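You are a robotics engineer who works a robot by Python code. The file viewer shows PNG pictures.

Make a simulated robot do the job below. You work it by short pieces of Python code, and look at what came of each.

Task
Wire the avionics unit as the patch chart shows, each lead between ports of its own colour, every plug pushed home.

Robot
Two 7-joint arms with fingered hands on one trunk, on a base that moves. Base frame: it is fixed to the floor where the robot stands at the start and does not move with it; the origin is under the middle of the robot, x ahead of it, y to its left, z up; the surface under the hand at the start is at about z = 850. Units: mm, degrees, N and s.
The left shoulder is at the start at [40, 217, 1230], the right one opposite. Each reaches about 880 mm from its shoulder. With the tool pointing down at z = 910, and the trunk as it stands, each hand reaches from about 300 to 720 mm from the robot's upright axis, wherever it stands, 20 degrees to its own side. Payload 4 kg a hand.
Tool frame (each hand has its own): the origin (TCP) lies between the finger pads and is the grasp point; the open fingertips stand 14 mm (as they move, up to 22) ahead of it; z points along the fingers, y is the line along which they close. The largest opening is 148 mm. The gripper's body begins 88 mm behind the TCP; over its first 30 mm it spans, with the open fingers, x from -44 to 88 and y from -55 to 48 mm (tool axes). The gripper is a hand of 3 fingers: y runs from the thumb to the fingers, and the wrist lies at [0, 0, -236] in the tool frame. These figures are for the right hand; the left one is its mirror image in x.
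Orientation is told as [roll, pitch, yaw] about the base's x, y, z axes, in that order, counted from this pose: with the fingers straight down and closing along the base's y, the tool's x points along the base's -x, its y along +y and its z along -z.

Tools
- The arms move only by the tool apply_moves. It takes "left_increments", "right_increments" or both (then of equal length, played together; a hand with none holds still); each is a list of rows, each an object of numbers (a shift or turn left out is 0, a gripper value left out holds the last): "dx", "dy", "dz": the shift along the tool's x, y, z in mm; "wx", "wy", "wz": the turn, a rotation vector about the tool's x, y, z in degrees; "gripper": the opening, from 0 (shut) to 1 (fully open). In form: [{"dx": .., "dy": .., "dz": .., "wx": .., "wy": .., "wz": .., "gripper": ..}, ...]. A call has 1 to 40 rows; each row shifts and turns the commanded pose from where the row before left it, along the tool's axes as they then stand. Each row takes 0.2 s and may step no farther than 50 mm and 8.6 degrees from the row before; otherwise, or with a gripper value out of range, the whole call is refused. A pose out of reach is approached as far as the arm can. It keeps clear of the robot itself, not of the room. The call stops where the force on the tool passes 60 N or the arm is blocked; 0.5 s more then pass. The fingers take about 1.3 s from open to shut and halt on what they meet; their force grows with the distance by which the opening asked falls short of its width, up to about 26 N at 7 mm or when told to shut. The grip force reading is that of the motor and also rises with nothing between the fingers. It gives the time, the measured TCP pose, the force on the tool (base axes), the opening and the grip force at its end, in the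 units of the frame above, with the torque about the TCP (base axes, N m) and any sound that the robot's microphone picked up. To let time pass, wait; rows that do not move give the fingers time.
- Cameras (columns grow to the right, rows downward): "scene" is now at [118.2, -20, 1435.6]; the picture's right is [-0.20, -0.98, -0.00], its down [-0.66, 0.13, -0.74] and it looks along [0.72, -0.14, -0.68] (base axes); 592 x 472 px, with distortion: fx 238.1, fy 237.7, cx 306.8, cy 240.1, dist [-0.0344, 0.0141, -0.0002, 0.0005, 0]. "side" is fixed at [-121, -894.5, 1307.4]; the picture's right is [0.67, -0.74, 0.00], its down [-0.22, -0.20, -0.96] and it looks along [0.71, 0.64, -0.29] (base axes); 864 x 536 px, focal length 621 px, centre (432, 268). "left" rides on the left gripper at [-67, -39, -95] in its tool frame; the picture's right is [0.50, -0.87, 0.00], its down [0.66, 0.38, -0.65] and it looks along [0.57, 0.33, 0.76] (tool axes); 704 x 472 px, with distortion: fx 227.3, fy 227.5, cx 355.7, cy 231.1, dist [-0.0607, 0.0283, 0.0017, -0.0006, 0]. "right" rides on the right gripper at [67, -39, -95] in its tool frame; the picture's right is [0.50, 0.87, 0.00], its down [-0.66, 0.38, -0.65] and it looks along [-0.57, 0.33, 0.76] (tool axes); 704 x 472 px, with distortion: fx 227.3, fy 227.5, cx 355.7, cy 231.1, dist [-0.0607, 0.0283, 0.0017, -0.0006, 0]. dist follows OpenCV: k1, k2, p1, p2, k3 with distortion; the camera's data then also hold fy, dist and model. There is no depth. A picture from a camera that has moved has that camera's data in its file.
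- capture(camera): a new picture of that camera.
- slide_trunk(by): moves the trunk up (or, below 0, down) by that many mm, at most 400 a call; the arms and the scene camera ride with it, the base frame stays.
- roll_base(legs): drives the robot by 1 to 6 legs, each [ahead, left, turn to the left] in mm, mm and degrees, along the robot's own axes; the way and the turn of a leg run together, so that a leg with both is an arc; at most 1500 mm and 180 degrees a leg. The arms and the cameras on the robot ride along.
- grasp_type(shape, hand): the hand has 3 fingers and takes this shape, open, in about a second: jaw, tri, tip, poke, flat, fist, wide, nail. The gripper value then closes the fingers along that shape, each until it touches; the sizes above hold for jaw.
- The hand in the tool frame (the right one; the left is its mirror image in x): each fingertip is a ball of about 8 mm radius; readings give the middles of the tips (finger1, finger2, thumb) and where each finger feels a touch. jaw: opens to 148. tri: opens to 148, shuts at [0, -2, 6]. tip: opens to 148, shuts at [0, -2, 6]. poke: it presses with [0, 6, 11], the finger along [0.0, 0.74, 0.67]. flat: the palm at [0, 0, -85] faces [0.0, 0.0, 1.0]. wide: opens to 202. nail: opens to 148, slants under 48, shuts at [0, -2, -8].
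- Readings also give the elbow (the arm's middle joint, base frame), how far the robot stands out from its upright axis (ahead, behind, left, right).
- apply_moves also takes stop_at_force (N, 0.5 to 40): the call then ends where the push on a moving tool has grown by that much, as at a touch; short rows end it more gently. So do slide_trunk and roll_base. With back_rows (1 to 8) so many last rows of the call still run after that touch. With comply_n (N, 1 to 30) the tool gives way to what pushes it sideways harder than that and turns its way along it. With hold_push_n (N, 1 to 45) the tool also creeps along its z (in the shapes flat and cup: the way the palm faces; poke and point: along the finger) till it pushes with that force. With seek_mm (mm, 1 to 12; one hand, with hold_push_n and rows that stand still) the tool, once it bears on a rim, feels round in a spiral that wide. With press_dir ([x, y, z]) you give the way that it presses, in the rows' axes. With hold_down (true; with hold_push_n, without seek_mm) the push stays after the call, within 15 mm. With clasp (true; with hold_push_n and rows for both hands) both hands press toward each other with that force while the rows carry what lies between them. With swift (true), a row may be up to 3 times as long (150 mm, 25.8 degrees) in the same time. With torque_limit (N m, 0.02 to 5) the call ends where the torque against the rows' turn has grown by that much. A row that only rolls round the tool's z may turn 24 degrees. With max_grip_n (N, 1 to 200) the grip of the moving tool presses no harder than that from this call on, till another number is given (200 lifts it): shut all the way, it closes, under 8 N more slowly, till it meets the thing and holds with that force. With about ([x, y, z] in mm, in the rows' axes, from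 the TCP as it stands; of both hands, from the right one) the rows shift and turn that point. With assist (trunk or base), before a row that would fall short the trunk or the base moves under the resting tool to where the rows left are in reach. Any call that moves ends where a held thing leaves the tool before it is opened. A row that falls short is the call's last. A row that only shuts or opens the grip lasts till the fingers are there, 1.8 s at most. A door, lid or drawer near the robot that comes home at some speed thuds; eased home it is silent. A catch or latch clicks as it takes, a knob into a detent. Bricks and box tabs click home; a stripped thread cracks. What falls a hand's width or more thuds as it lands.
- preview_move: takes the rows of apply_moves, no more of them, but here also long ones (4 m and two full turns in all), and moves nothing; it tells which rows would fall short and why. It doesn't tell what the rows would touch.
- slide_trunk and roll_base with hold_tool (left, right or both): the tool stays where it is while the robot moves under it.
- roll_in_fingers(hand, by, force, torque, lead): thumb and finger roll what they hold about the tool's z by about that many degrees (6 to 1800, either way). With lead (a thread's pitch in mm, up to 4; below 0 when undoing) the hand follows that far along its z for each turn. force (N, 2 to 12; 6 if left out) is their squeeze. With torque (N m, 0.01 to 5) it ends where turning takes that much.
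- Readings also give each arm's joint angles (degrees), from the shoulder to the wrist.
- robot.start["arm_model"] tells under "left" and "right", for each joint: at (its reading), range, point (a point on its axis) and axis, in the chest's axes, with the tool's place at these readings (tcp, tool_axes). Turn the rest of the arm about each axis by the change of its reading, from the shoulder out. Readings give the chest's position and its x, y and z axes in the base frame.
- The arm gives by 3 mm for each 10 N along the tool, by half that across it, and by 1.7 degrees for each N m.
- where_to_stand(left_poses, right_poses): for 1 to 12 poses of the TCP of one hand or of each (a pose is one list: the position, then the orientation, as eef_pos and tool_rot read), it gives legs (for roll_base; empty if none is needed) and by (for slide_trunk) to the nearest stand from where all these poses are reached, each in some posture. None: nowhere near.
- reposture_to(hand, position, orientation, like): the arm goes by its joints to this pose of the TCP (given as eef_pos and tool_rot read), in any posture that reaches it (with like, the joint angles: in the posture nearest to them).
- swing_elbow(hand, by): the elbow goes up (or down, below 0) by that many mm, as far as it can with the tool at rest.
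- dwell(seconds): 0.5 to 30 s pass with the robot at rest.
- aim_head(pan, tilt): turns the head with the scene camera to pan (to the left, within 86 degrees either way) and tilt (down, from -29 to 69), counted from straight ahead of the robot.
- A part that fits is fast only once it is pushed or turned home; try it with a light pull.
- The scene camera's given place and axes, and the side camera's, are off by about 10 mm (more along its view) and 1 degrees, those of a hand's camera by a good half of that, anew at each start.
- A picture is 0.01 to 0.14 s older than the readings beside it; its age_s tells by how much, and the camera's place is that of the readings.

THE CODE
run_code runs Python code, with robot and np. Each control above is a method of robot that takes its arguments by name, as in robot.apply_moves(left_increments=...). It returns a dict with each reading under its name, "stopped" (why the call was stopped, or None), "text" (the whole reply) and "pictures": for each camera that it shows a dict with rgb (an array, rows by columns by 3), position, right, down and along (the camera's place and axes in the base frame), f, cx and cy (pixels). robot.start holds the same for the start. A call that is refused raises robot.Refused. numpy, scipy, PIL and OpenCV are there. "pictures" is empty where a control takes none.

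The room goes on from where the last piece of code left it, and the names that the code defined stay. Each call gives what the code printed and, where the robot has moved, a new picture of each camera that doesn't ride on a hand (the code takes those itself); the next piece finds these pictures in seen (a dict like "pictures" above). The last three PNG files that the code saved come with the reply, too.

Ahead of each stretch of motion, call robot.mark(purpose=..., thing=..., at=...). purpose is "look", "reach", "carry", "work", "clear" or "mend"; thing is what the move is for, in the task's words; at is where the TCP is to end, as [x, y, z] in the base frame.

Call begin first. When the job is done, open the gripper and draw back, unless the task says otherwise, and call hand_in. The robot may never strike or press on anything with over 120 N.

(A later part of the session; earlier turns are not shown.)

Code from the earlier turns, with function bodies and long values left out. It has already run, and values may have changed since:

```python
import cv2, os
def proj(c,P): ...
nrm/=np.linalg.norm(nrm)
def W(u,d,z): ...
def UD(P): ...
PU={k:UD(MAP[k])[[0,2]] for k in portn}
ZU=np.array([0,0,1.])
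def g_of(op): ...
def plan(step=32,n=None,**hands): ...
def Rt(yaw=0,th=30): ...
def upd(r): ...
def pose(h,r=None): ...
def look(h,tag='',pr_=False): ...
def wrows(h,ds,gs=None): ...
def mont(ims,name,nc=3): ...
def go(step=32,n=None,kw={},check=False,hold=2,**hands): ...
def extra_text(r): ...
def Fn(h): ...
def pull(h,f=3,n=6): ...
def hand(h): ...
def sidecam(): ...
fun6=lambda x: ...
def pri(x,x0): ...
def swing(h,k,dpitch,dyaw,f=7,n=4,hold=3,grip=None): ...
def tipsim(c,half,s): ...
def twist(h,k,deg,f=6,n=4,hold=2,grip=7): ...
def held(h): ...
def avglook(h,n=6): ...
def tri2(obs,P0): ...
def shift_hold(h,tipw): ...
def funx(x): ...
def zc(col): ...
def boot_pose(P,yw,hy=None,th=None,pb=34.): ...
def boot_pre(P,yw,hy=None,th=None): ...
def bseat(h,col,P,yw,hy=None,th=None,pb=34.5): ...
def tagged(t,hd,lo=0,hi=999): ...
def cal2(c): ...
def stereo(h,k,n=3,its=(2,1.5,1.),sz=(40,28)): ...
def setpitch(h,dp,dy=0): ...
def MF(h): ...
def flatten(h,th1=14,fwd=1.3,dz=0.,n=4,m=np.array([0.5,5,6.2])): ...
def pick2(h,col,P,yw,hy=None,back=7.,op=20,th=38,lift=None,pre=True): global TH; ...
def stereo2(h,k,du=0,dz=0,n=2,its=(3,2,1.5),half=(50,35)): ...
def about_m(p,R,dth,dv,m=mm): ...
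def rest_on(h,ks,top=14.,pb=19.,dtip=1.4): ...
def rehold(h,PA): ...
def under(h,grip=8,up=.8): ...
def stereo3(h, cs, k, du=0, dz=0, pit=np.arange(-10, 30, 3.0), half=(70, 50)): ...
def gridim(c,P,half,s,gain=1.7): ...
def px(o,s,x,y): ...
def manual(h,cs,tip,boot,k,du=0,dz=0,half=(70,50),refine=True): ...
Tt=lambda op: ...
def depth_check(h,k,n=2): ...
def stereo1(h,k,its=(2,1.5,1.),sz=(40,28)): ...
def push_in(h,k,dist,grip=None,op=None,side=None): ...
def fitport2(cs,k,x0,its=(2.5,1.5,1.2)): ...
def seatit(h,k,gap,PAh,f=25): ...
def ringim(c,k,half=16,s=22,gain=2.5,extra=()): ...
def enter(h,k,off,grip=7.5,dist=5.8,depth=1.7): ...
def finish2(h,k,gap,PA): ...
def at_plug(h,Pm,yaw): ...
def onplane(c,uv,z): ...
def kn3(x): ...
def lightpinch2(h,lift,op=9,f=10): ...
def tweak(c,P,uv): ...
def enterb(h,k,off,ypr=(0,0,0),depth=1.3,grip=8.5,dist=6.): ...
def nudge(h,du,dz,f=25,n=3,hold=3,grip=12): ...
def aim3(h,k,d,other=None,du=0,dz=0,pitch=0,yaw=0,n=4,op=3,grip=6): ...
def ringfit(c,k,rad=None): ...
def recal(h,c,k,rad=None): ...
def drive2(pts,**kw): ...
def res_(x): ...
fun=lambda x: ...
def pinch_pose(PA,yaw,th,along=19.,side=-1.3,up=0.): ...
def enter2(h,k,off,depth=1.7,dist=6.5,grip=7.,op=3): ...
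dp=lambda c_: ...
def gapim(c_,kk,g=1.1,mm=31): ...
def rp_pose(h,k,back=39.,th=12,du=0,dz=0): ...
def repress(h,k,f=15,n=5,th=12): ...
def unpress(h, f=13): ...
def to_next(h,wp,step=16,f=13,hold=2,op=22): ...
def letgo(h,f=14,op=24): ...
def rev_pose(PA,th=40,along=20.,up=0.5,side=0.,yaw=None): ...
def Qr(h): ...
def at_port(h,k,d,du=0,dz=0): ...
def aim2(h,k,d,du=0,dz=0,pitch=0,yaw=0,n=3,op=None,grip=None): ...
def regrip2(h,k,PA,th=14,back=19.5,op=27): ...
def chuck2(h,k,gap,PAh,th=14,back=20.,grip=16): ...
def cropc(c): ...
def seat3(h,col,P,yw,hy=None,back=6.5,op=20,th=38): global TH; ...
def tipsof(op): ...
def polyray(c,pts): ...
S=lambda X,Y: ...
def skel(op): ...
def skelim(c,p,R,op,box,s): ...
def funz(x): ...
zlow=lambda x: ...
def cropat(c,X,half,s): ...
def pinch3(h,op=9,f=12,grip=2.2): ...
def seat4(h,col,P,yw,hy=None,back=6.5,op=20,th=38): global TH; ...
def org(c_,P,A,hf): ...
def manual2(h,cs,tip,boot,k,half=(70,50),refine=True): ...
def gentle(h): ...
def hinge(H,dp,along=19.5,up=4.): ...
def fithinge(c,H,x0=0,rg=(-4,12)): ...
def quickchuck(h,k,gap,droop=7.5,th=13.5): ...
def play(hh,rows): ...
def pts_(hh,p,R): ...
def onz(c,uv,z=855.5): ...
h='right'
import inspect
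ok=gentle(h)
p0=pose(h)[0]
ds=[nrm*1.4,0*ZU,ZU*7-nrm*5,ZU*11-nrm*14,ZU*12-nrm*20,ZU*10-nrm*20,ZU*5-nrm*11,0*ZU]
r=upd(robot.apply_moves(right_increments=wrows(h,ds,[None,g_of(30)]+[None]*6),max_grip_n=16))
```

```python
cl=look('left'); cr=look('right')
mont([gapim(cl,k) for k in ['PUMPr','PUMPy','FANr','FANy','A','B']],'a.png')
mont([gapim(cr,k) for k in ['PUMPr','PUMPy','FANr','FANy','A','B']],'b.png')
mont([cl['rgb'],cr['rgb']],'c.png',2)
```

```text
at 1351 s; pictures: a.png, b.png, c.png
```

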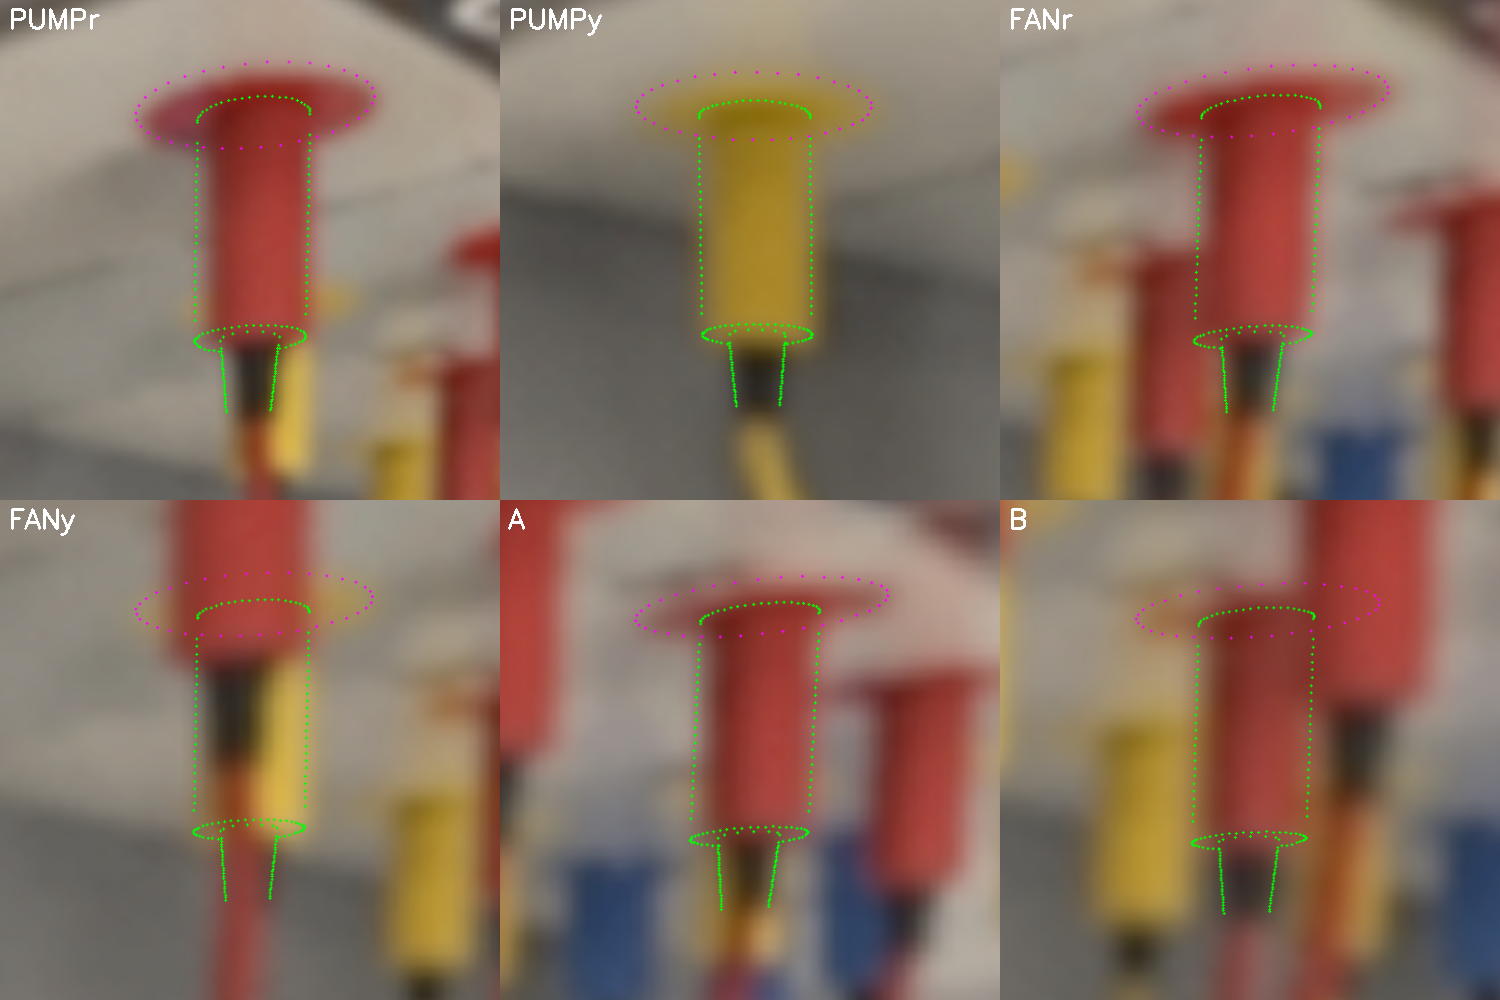

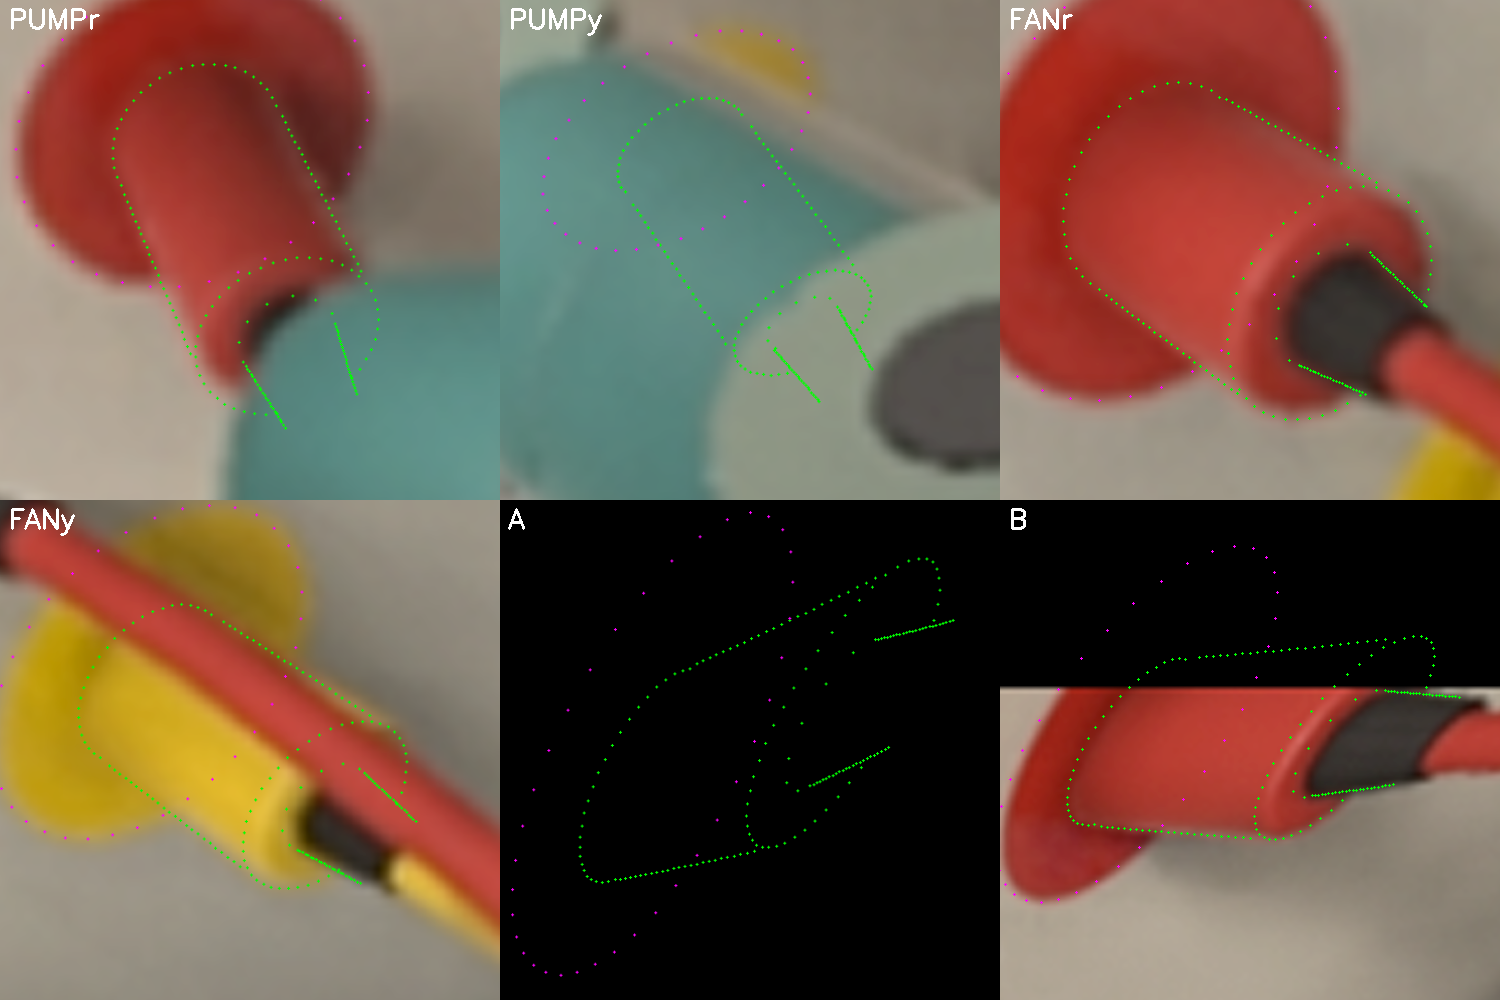

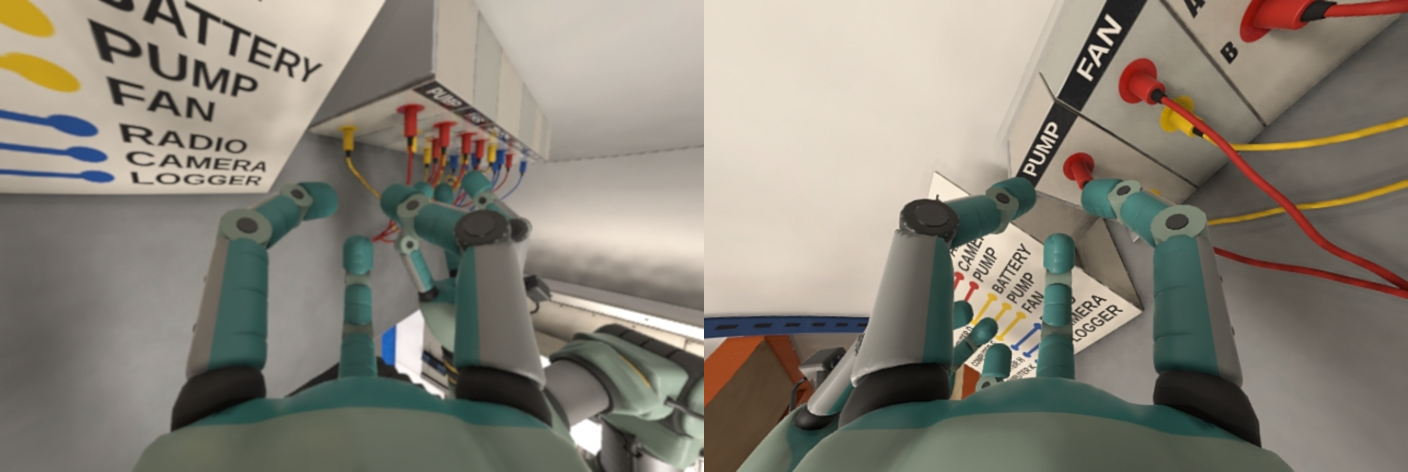

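```python
import json
pR,RR=pose('right'); pL,RL=pose('left')
for tr,Rr in [((400,170,1080),Rt(25,30)),((420,180,1080),Rt(15,30)),((380,170,1080),Rt(0,30))]:
    rows=plan(32,None,right=dict(wp=[(W(60,140,1075),RR),(W(*tr),Rr)],op=148),left=dict(wp=[(W(-170,200,1100),Rt(-35,40))],op=148))
    t=robot.preview_move(**rows)['text']; print(tr,len(rows['right_increments']),t[:600]); print()
print(r['text'])
```

```text
(400, 170, 1080) 19 every row is in reach
left fingertips at the last pose, as now bent (base frame): [[668.0, 76.0, 1088.0], [640.0, 47.0, 1088.0], [671.0, 47.0, 1114.0]]
right fingertips at the last pose, as now bent (base frame): [[624.0, -527.0, 1068.0], [611.0, -490.0, 1068.0], [634.0, -503.0, 1098.0]]

(420, 180, 1080) 20 every row is in reach
left fingertips at the last pose, as now bent (base frame): [[667.0, 76.0, 1088.0], [640.0, 47.0, 1088.0], [670.0, 47.0, 1114.0]]
right fingertips at the last pose, as now bent (base frame): [[608.0, -546.0, 1068.0], [602.0, -508.0, 1068.0], [623.0, -524.0, 1098.0]]

(380, 170, 1080) 18 every row is in reach
left fingertips at the last pose, as now bent (base frame): [[667.0, 76.0, 1088.0], [640.0, 47.0, 1088.0], [670.0, 47.0, 1114.0]]
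right fingertips at the last pose, as now bent (base frame): [[618.0, -508.0, 1068.0], [622.0, -469.0, 1068.0], [637.0, -490.0, 1098.0]]

t: 1350.5
left_eef_pos: [742.3, 6.1, 1050.3]
left_tool_rot: [-52.3, 0.0, 35.0]
left_wrist_force: [-1.0, 0.4, -0.5]
left_moment: [0.0, -0.01, -0.03]
left_opening: 30.2
left_finger_force: 0.0
left_shape: jaw
left_fingertips: [[-20.8, 11.6, 5.9], [19.6, 12.3, 6.5], [0.4, -22.5, 6.3]]
left_joint angles: [45.2, 31.8, -10.3, 94.9, 99.7, -103.5, -171.0]
left_elbow: [419.8, 222.1, 1025.9]
right_eef_pos: [743.4, -123.6, 1043.6]
right_tool_rot: [-76.4, -0.1, 82.9]
right_wrist_force: [0.3, 0.1, -0.1]
right_moment: [-0.01, -0.02, -0.01]
right_opening: 30.7
right_finger_force: 0.1
right_shape: jaw
right_fingertips: [[20.1, 11.2, 5.6], [-19.5, 12.1, 4.7], [-0.2, -22.6, 6.7]]
right_joint angles: [90.3, -5.2, -114.3, 89.3, 48.7, -107.1, -31.1]
right_elbow: [467.9, -347.8, 1214.4]
right joints allow a turn about the tool's z of: [230.0, -130.0]
trunk travel left (down, up): [-396.0, 109.0]
robot x, y, heading: [90.5, -142.8, -7.0]
stands out: [670.0, 276.0, 478.0, 276.0]
chest position: [96.7, -144.1, 1225.9]
chest axes: [[0.9924, -0.1226, -0.0049], [0.1226, 0.9925, -0.0017], [0.005, 0.0011, 1.0]]
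head pan, tilt: [-5.0, 41.9]
at 1351 s; pictures: scene, side
```

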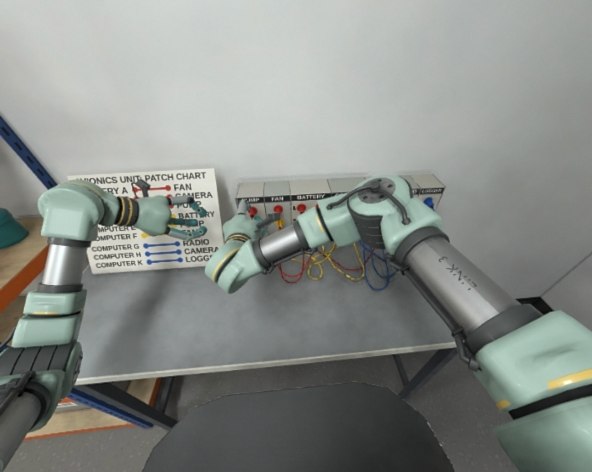

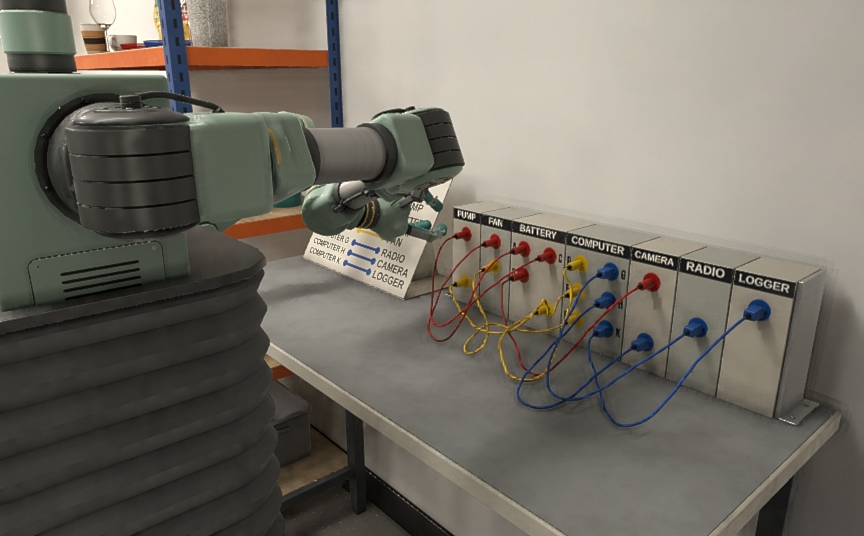

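```python
sc_=seen['scene']; sd_=seen['side']
def ray_(c,u,v):
    f=c['f']; d=np.array(c['right'])*(u-c['cx'])/f+np.array(c['down'])*(v-c['cy'])/f+np.array(c['along']); return np.array(c['position']),d
for nm,(a,b) in {'far post':((30,155),(333,50))}.items():
    o1,d1=ray_(sc_,*a); o2,d2=ray_(sd_,*b)
    t=np.linalg.solve(np.c_[d1[:2],-d2[:2]],(o2-o1)[:2]); print(nm,o1+d1*t[0],o2+d2*t[1])
# orange beam (front edge) in scene: two points, assume the same y-plane as the post
o,d=ray_(sd_,175,50); print([ (round(s), (o+d*s).round()) for s in (900,1100,1300,1500,1700)])
```

```text
far post [ 926.5  391.5 1188.2] [ 926.5  391.5 1375.6]
[(900, array([ 334.,   22., 1347.])), (1100, array([ 435.,  226., 1356.])), (1300, array([ 536.,  429., 1365.])), (1500, array([ 637.,  633., 1373.])), (1700, array([ 738.,  837., 1382.]))]
at 1351 s; pictures: none, as the robot has not moved
```

```python
robot.mark(purpose='clear',thing='avionics unit',at=[float(v) for v in W(400,175,1085)])
r=go(32,check=True,kw=dict(),right=dict(wp=[(W(60,140,1078),RR),(W(400,175,1085),Rt(10,30))],op=148,when=(.45,1)),left=dict(wp=[(W(-110,205,1105),Rt(-35,40))],op=148,when=(.45,1)))
print(r['stopped'],extra_text(r),r['left_elbow'],r['right_elbow'],r['left_opening'],r['right_opening'])
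cl=look('left'); cr=look('right')
mont([cl['rgb'],cr['rgb']],'c.png',2)
mont([gapim(cr,k) for k in ['C','BATy','D','E','F','G']],'a.png')
mont([gapim(cr,k) for k in ['H','K','CAMr','CAMb','RAD','LOG']],'b.png')
```

```text
None [] [396.6, 282.9, 1057.1] [215.7, -711.5, 1272.8] 147.2 146.7
at 1356 s; pictures: scene, side, c.png, a.png, b.png
```

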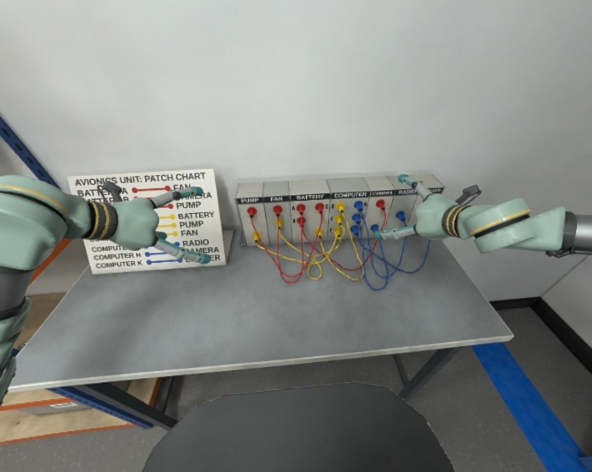

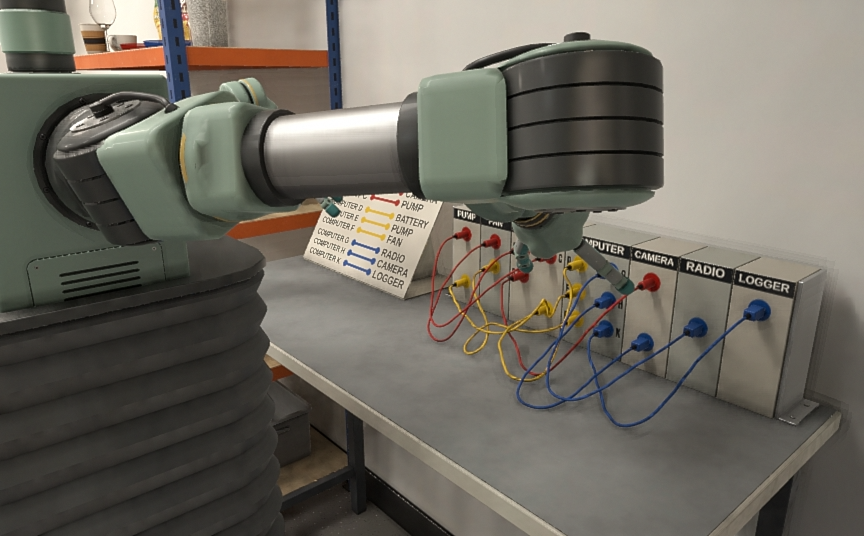

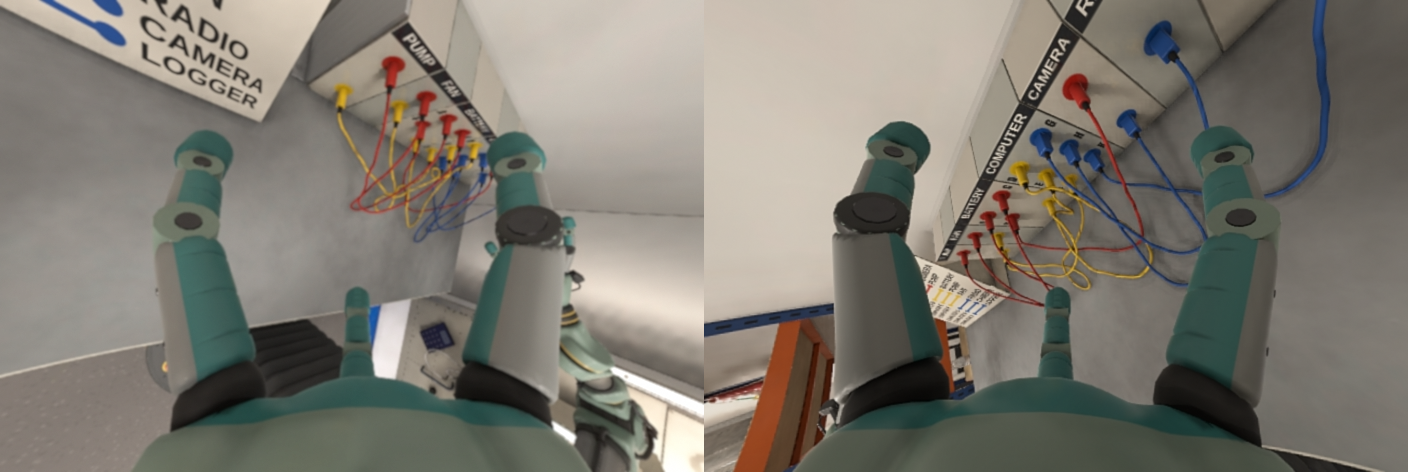

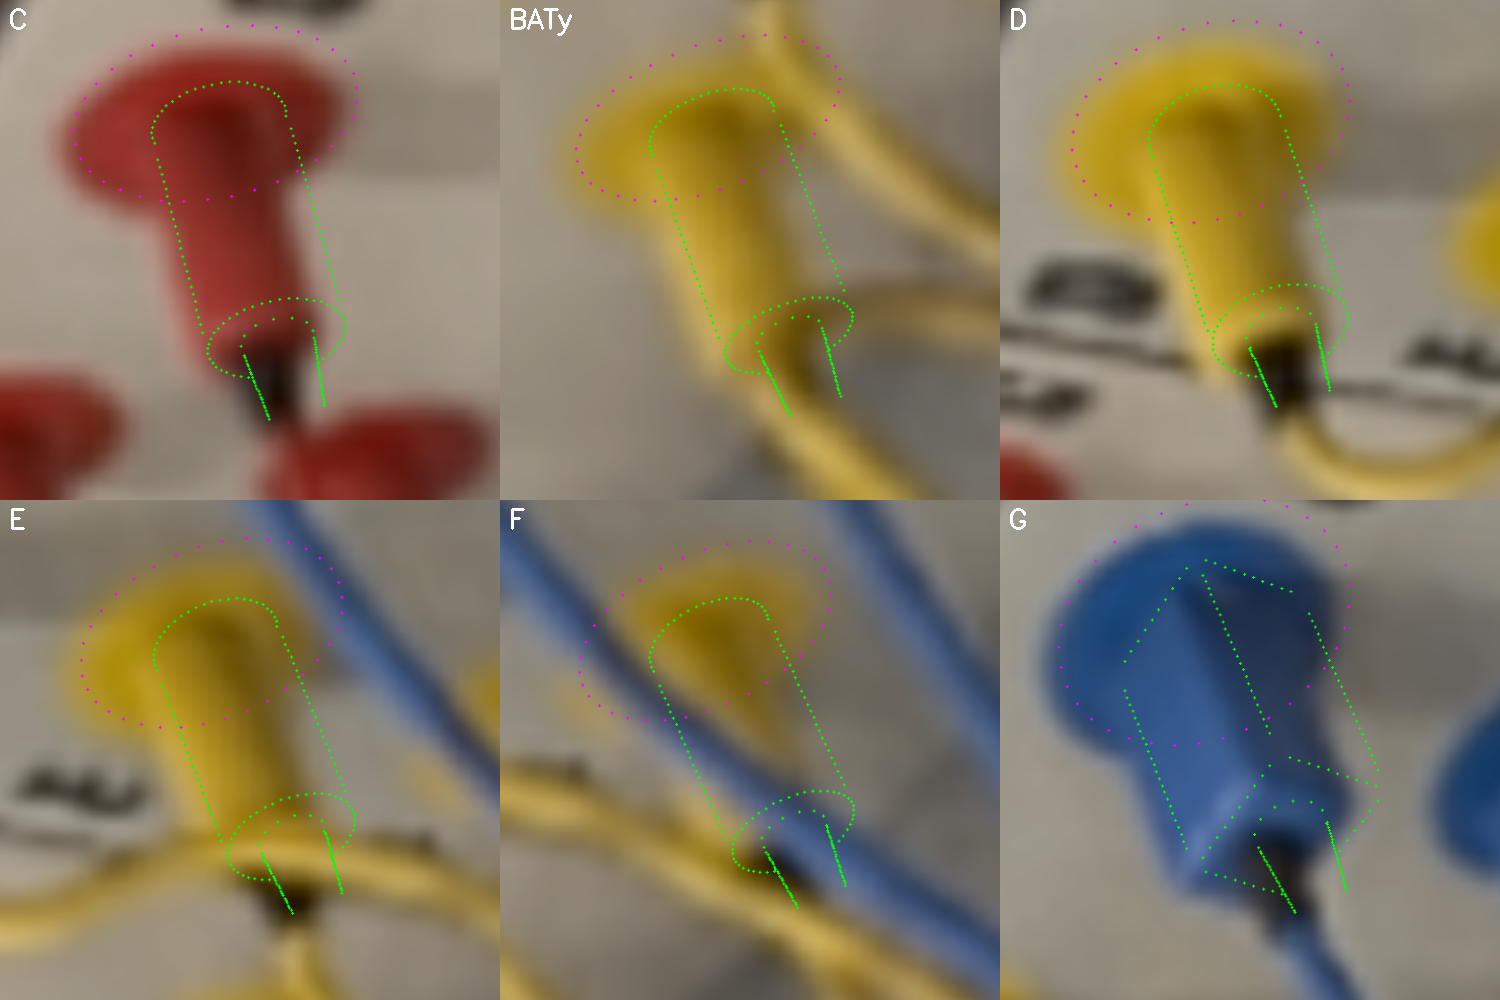

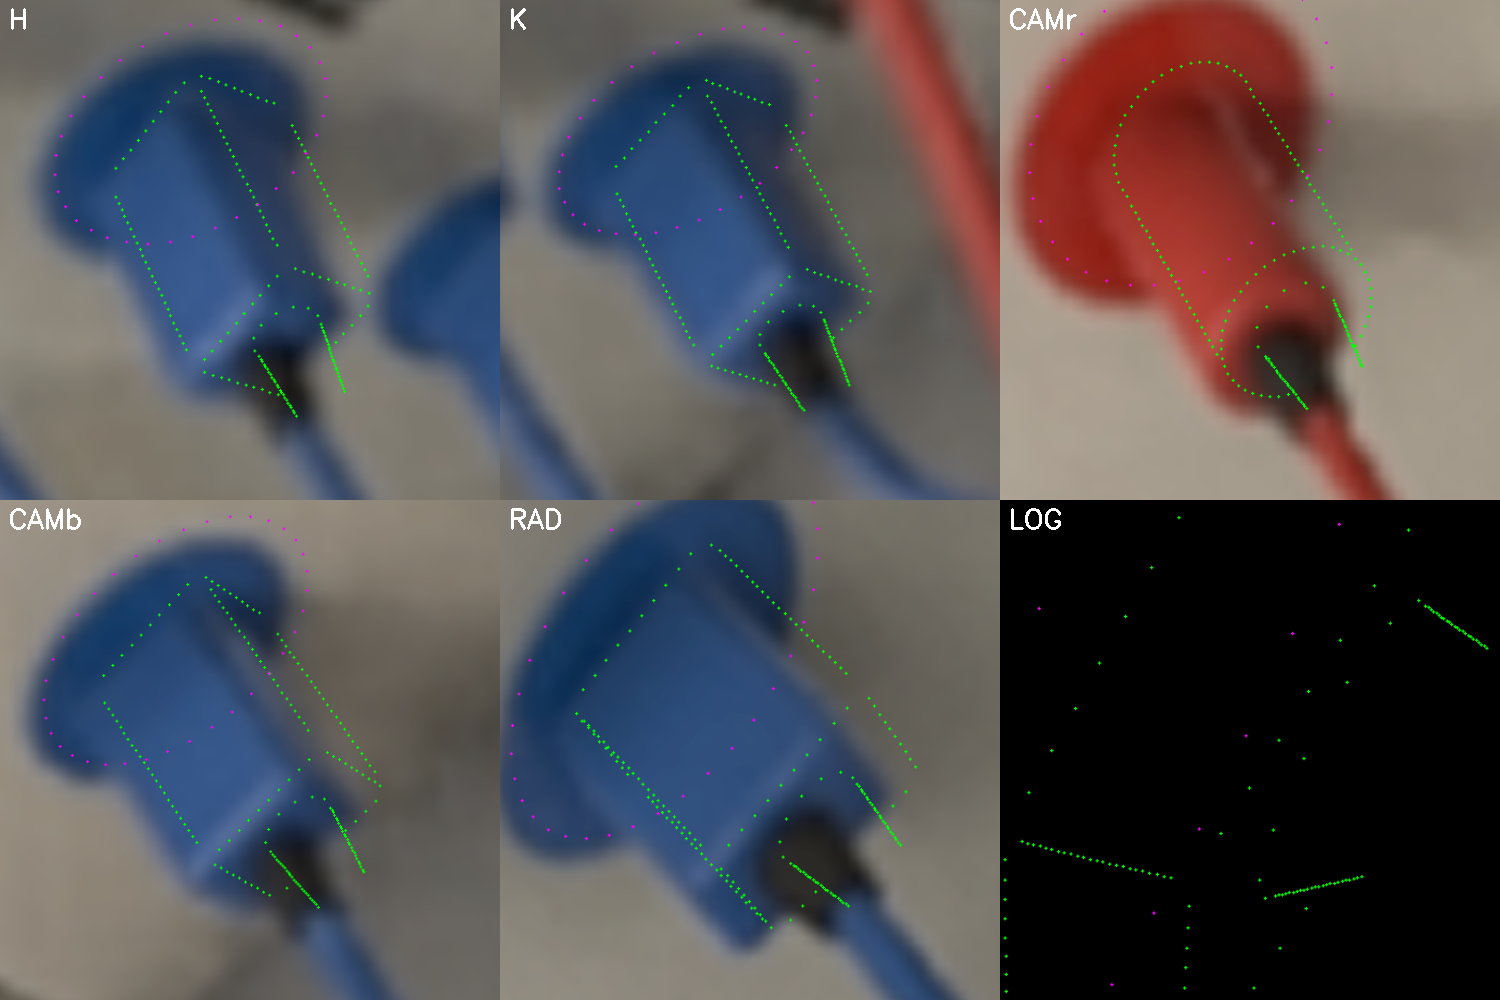

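```python
import copy
print({k:(v if k!='rgb' else None) for k,v in cr.items()})
# shift the camera so the disc of G/C/RAD match
def shifted(c,dv):
    c2=dict(c); c2['position']=np.array(c['position'])+dv; return c2
from scipy.optimize import least_squares
obs={'C':(-14,17),'D':(-16,18),'G':(-17,18),'H':(-17,20),'K':(-17,18),'CAMr':(-19,18),'CAMb':(-19,19),'RAD':(-20,22)}
def scale_(c,kk,mm=31):
    Pq=W(PU[kk][0],0,PU[kk][1]); sc=np.linalg.norm(proj(c,Pq-nrm*10)[0]-proj(c,Pq-nrm*30)[0])/20; hf=int(max(14,round(mm*sc))); return 500/(2*hf)
def res(dv):
    c2=shifted(cr,dv); o=[]
    for k,v in obs.items():
        Pq=W(PU[k][0],0,PU[k][1]); o+=list((proj(c2,Pq)[0]-proj(cr,Pq)[0])*scale_(cr,k)-np.array(v))
    return np.r_[o,dv*.5]
s=least_squares(res,np.zeros(3)); print(s.x,s.fun.round())
c2=shifted(cr,s.x)
mont([gapim(c2,k) for k in ['C','BATy','D','E','F','G']],'a.png')
mont([gapim(c2,k) for k in ['H','K','CAMr','CAMb','RAD']],'b.png')
sd=sidecam()
mont([gapim(sd,k,mm=45) for k in ['LOG','RAD','CAMb','K','BATy','FANy']],'c.png')
```

```text
{'position': array([ 551.3, -576.9, 1166.6]), 'right': array([-0.4, -0.5, -0.8]), 'down': array([-0.8,  0.6, -0. ]), 'along': array([ 0.5,  0.6, -0.7]), 'f': 227.3, 'cx': 355.7, 'cy': 231.1, 'fy': 227.5, 'dist': array([-0.1,  0. ,  0. , -0. ,  0. ]), 'model': 'radial', 'age_s': 0.039, 'rgb': None, 'tag': '', 'hand': 'right', 'tp': array([ 615.1, -505.2, 1085.2]), 'tR': array([[ 0.1, -0.5,  0.9],
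       [-1. , -0. ,  0. ],
       [-0. , -0.9, -0.5]]), 'tips': array([[ 70.3,  40.3,   7. ],
       [-70.9,  41.1,   6. ],
       [  0.1, -82.5,   5.7]]), 'ports': {}}
[ 0.5 -2.2 -1. ] [-1.  0.  0. -0. -0.  1.  0. -2.  0. -1. -0.  3.  2. -1. -0. -0.  0. -1. -0.]
at 1356 s; pictures: a.png, b.png, c.png
```

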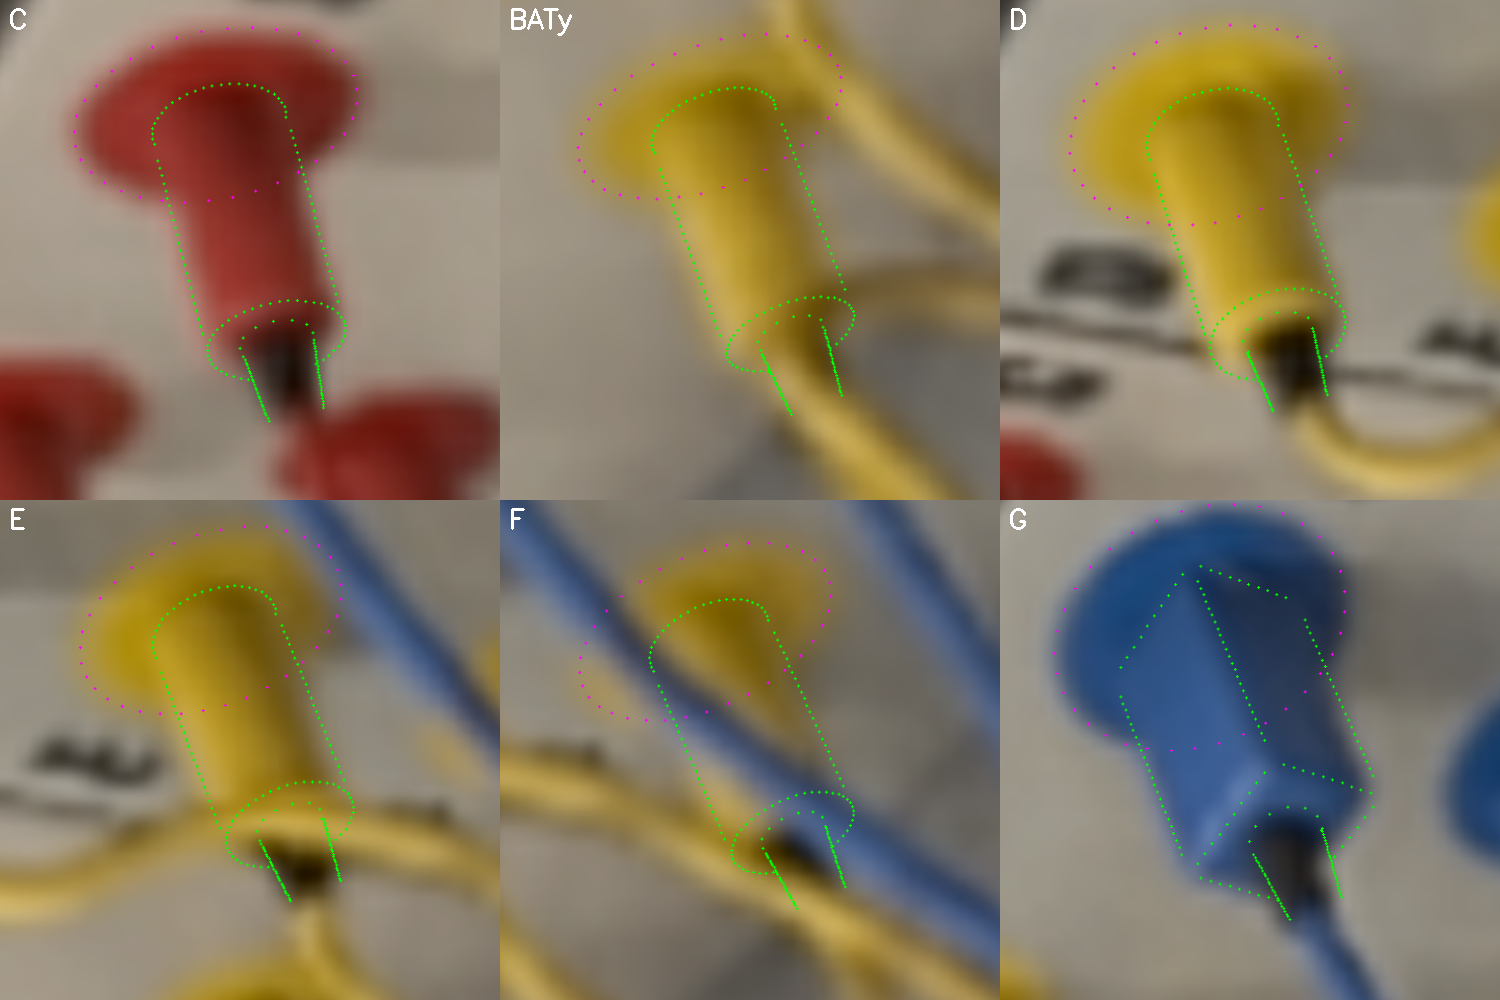

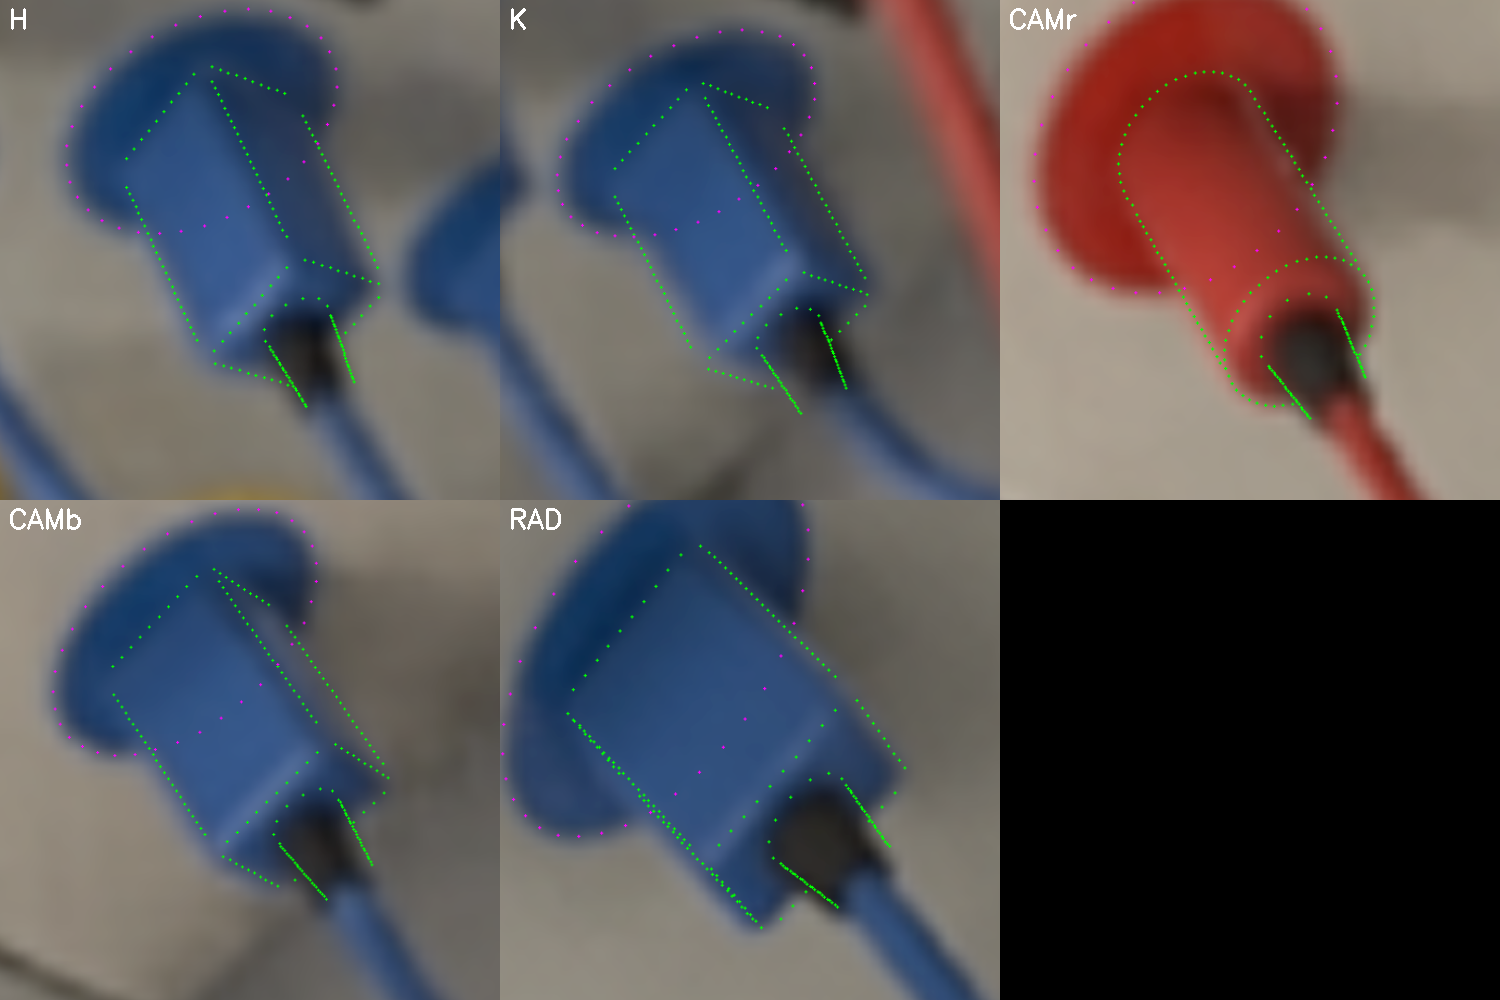

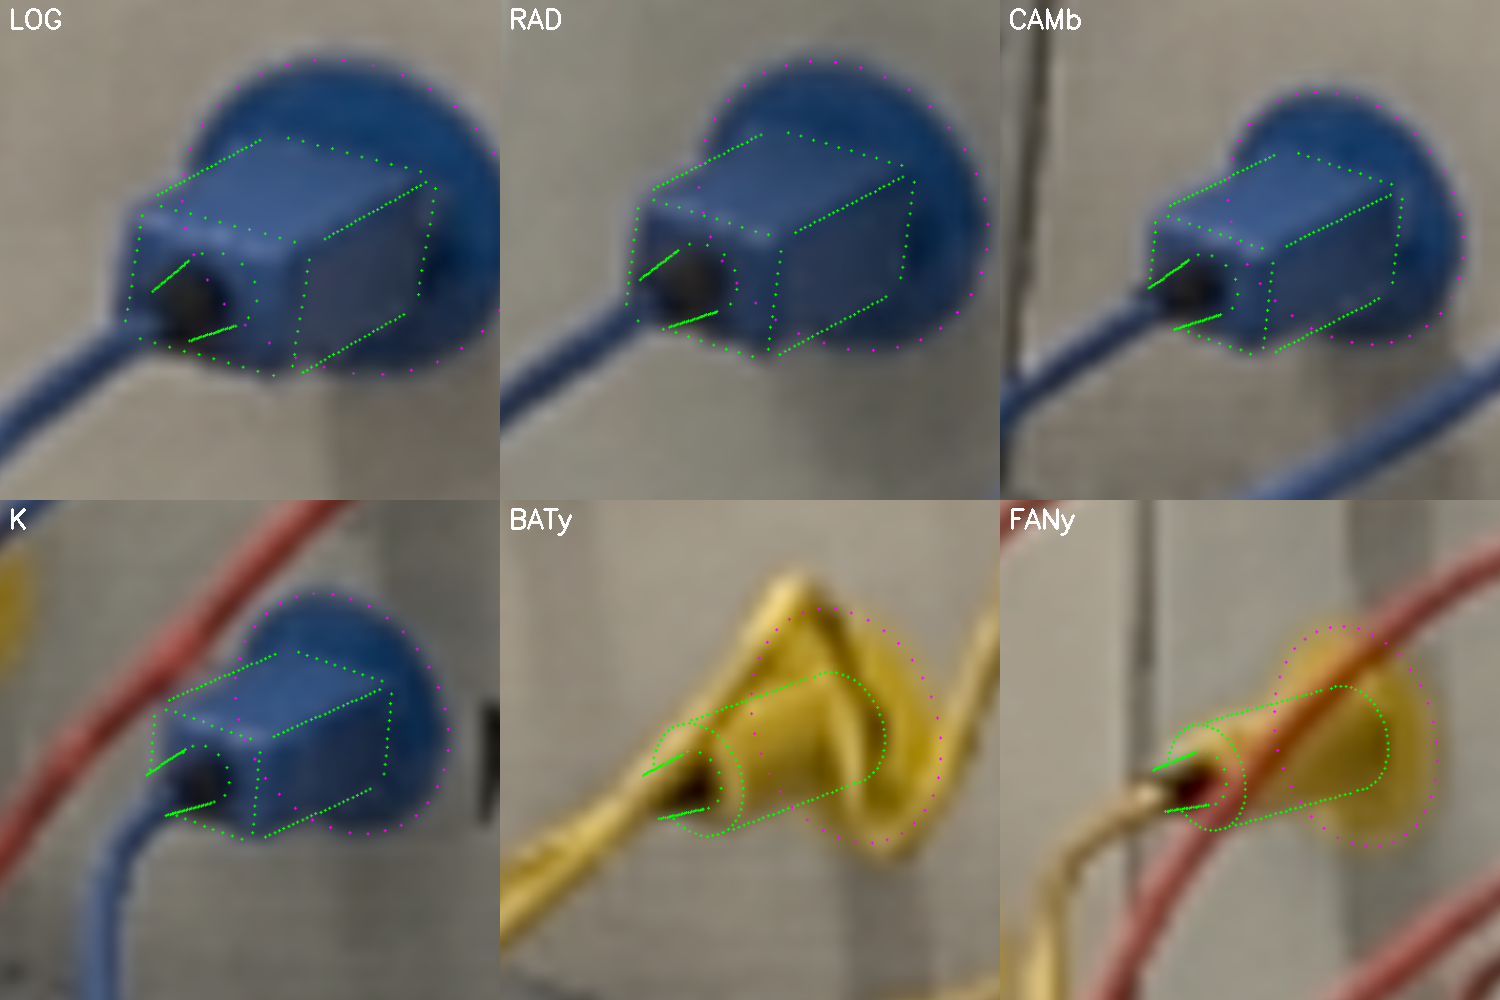

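```python
ims=[sidecam() for _ in range(10)]
sd=dict(ims[0]); sd['rgb']=np.mean([i['rgb'].astype(float) for i in ims],0)
sd['rgb']=np.clip((sd['rgb']/255)**.7*255,0,255).astype(np.uint8)
mont([gapim(sd,'LOG',g=g,mm=60) for g in (1.1,2.5,4)]+[gapim(sd,'RAD',g=g,mm=60) for g in (1.1,2.5,4)],'a.png')
def crop(c,k,hf=24,s=15):
    Pq=W(PU[k][0],0,PU[k][1]); q=proj(c,Pq-nrm*12)[0]; x0,y0=int(q[0]-hf),int(q[1]-hf)
    return cv2.resize(c['rgb'][y0:y0+2*hf,x0:x0+2*hf],None,fx=s,fy=s,interpolation=cv2.INTER_CUBIC)
mont([crop(sd,'LOG'),crop(sd,'RAD')],'b.png',2)
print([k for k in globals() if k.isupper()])
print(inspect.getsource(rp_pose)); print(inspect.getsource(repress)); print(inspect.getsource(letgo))
```

```text
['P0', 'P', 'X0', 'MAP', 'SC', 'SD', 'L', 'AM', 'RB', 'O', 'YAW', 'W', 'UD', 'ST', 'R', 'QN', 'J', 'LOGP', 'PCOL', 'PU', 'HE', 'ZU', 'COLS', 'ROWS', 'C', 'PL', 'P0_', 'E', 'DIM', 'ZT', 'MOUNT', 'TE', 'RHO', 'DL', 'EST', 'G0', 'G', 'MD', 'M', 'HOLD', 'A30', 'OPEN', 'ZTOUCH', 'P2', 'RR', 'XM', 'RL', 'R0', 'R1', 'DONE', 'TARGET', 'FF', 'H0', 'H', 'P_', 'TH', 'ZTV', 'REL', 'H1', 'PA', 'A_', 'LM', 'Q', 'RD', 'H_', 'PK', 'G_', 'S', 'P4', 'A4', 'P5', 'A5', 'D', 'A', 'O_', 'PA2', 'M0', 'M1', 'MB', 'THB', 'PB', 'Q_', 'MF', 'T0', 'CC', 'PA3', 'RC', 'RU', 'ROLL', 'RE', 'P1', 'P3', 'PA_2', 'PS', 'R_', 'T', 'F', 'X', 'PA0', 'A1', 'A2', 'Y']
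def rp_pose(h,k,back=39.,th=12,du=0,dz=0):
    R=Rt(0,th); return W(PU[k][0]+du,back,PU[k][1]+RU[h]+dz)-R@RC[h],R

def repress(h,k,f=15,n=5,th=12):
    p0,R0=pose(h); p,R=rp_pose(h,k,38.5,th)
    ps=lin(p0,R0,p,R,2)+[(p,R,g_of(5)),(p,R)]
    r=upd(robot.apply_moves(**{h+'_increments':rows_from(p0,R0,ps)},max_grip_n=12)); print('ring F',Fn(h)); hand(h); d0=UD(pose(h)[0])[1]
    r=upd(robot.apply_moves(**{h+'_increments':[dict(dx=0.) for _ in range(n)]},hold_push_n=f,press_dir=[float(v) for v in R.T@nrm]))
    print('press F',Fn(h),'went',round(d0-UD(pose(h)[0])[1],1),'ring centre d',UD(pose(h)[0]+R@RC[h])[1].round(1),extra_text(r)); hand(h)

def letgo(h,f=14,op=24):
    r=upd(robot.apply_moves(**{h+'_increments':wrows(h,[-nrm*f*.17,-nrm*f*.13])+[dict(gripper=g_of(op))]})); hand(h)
at 1356 s; pictures: a.png, b.png
```

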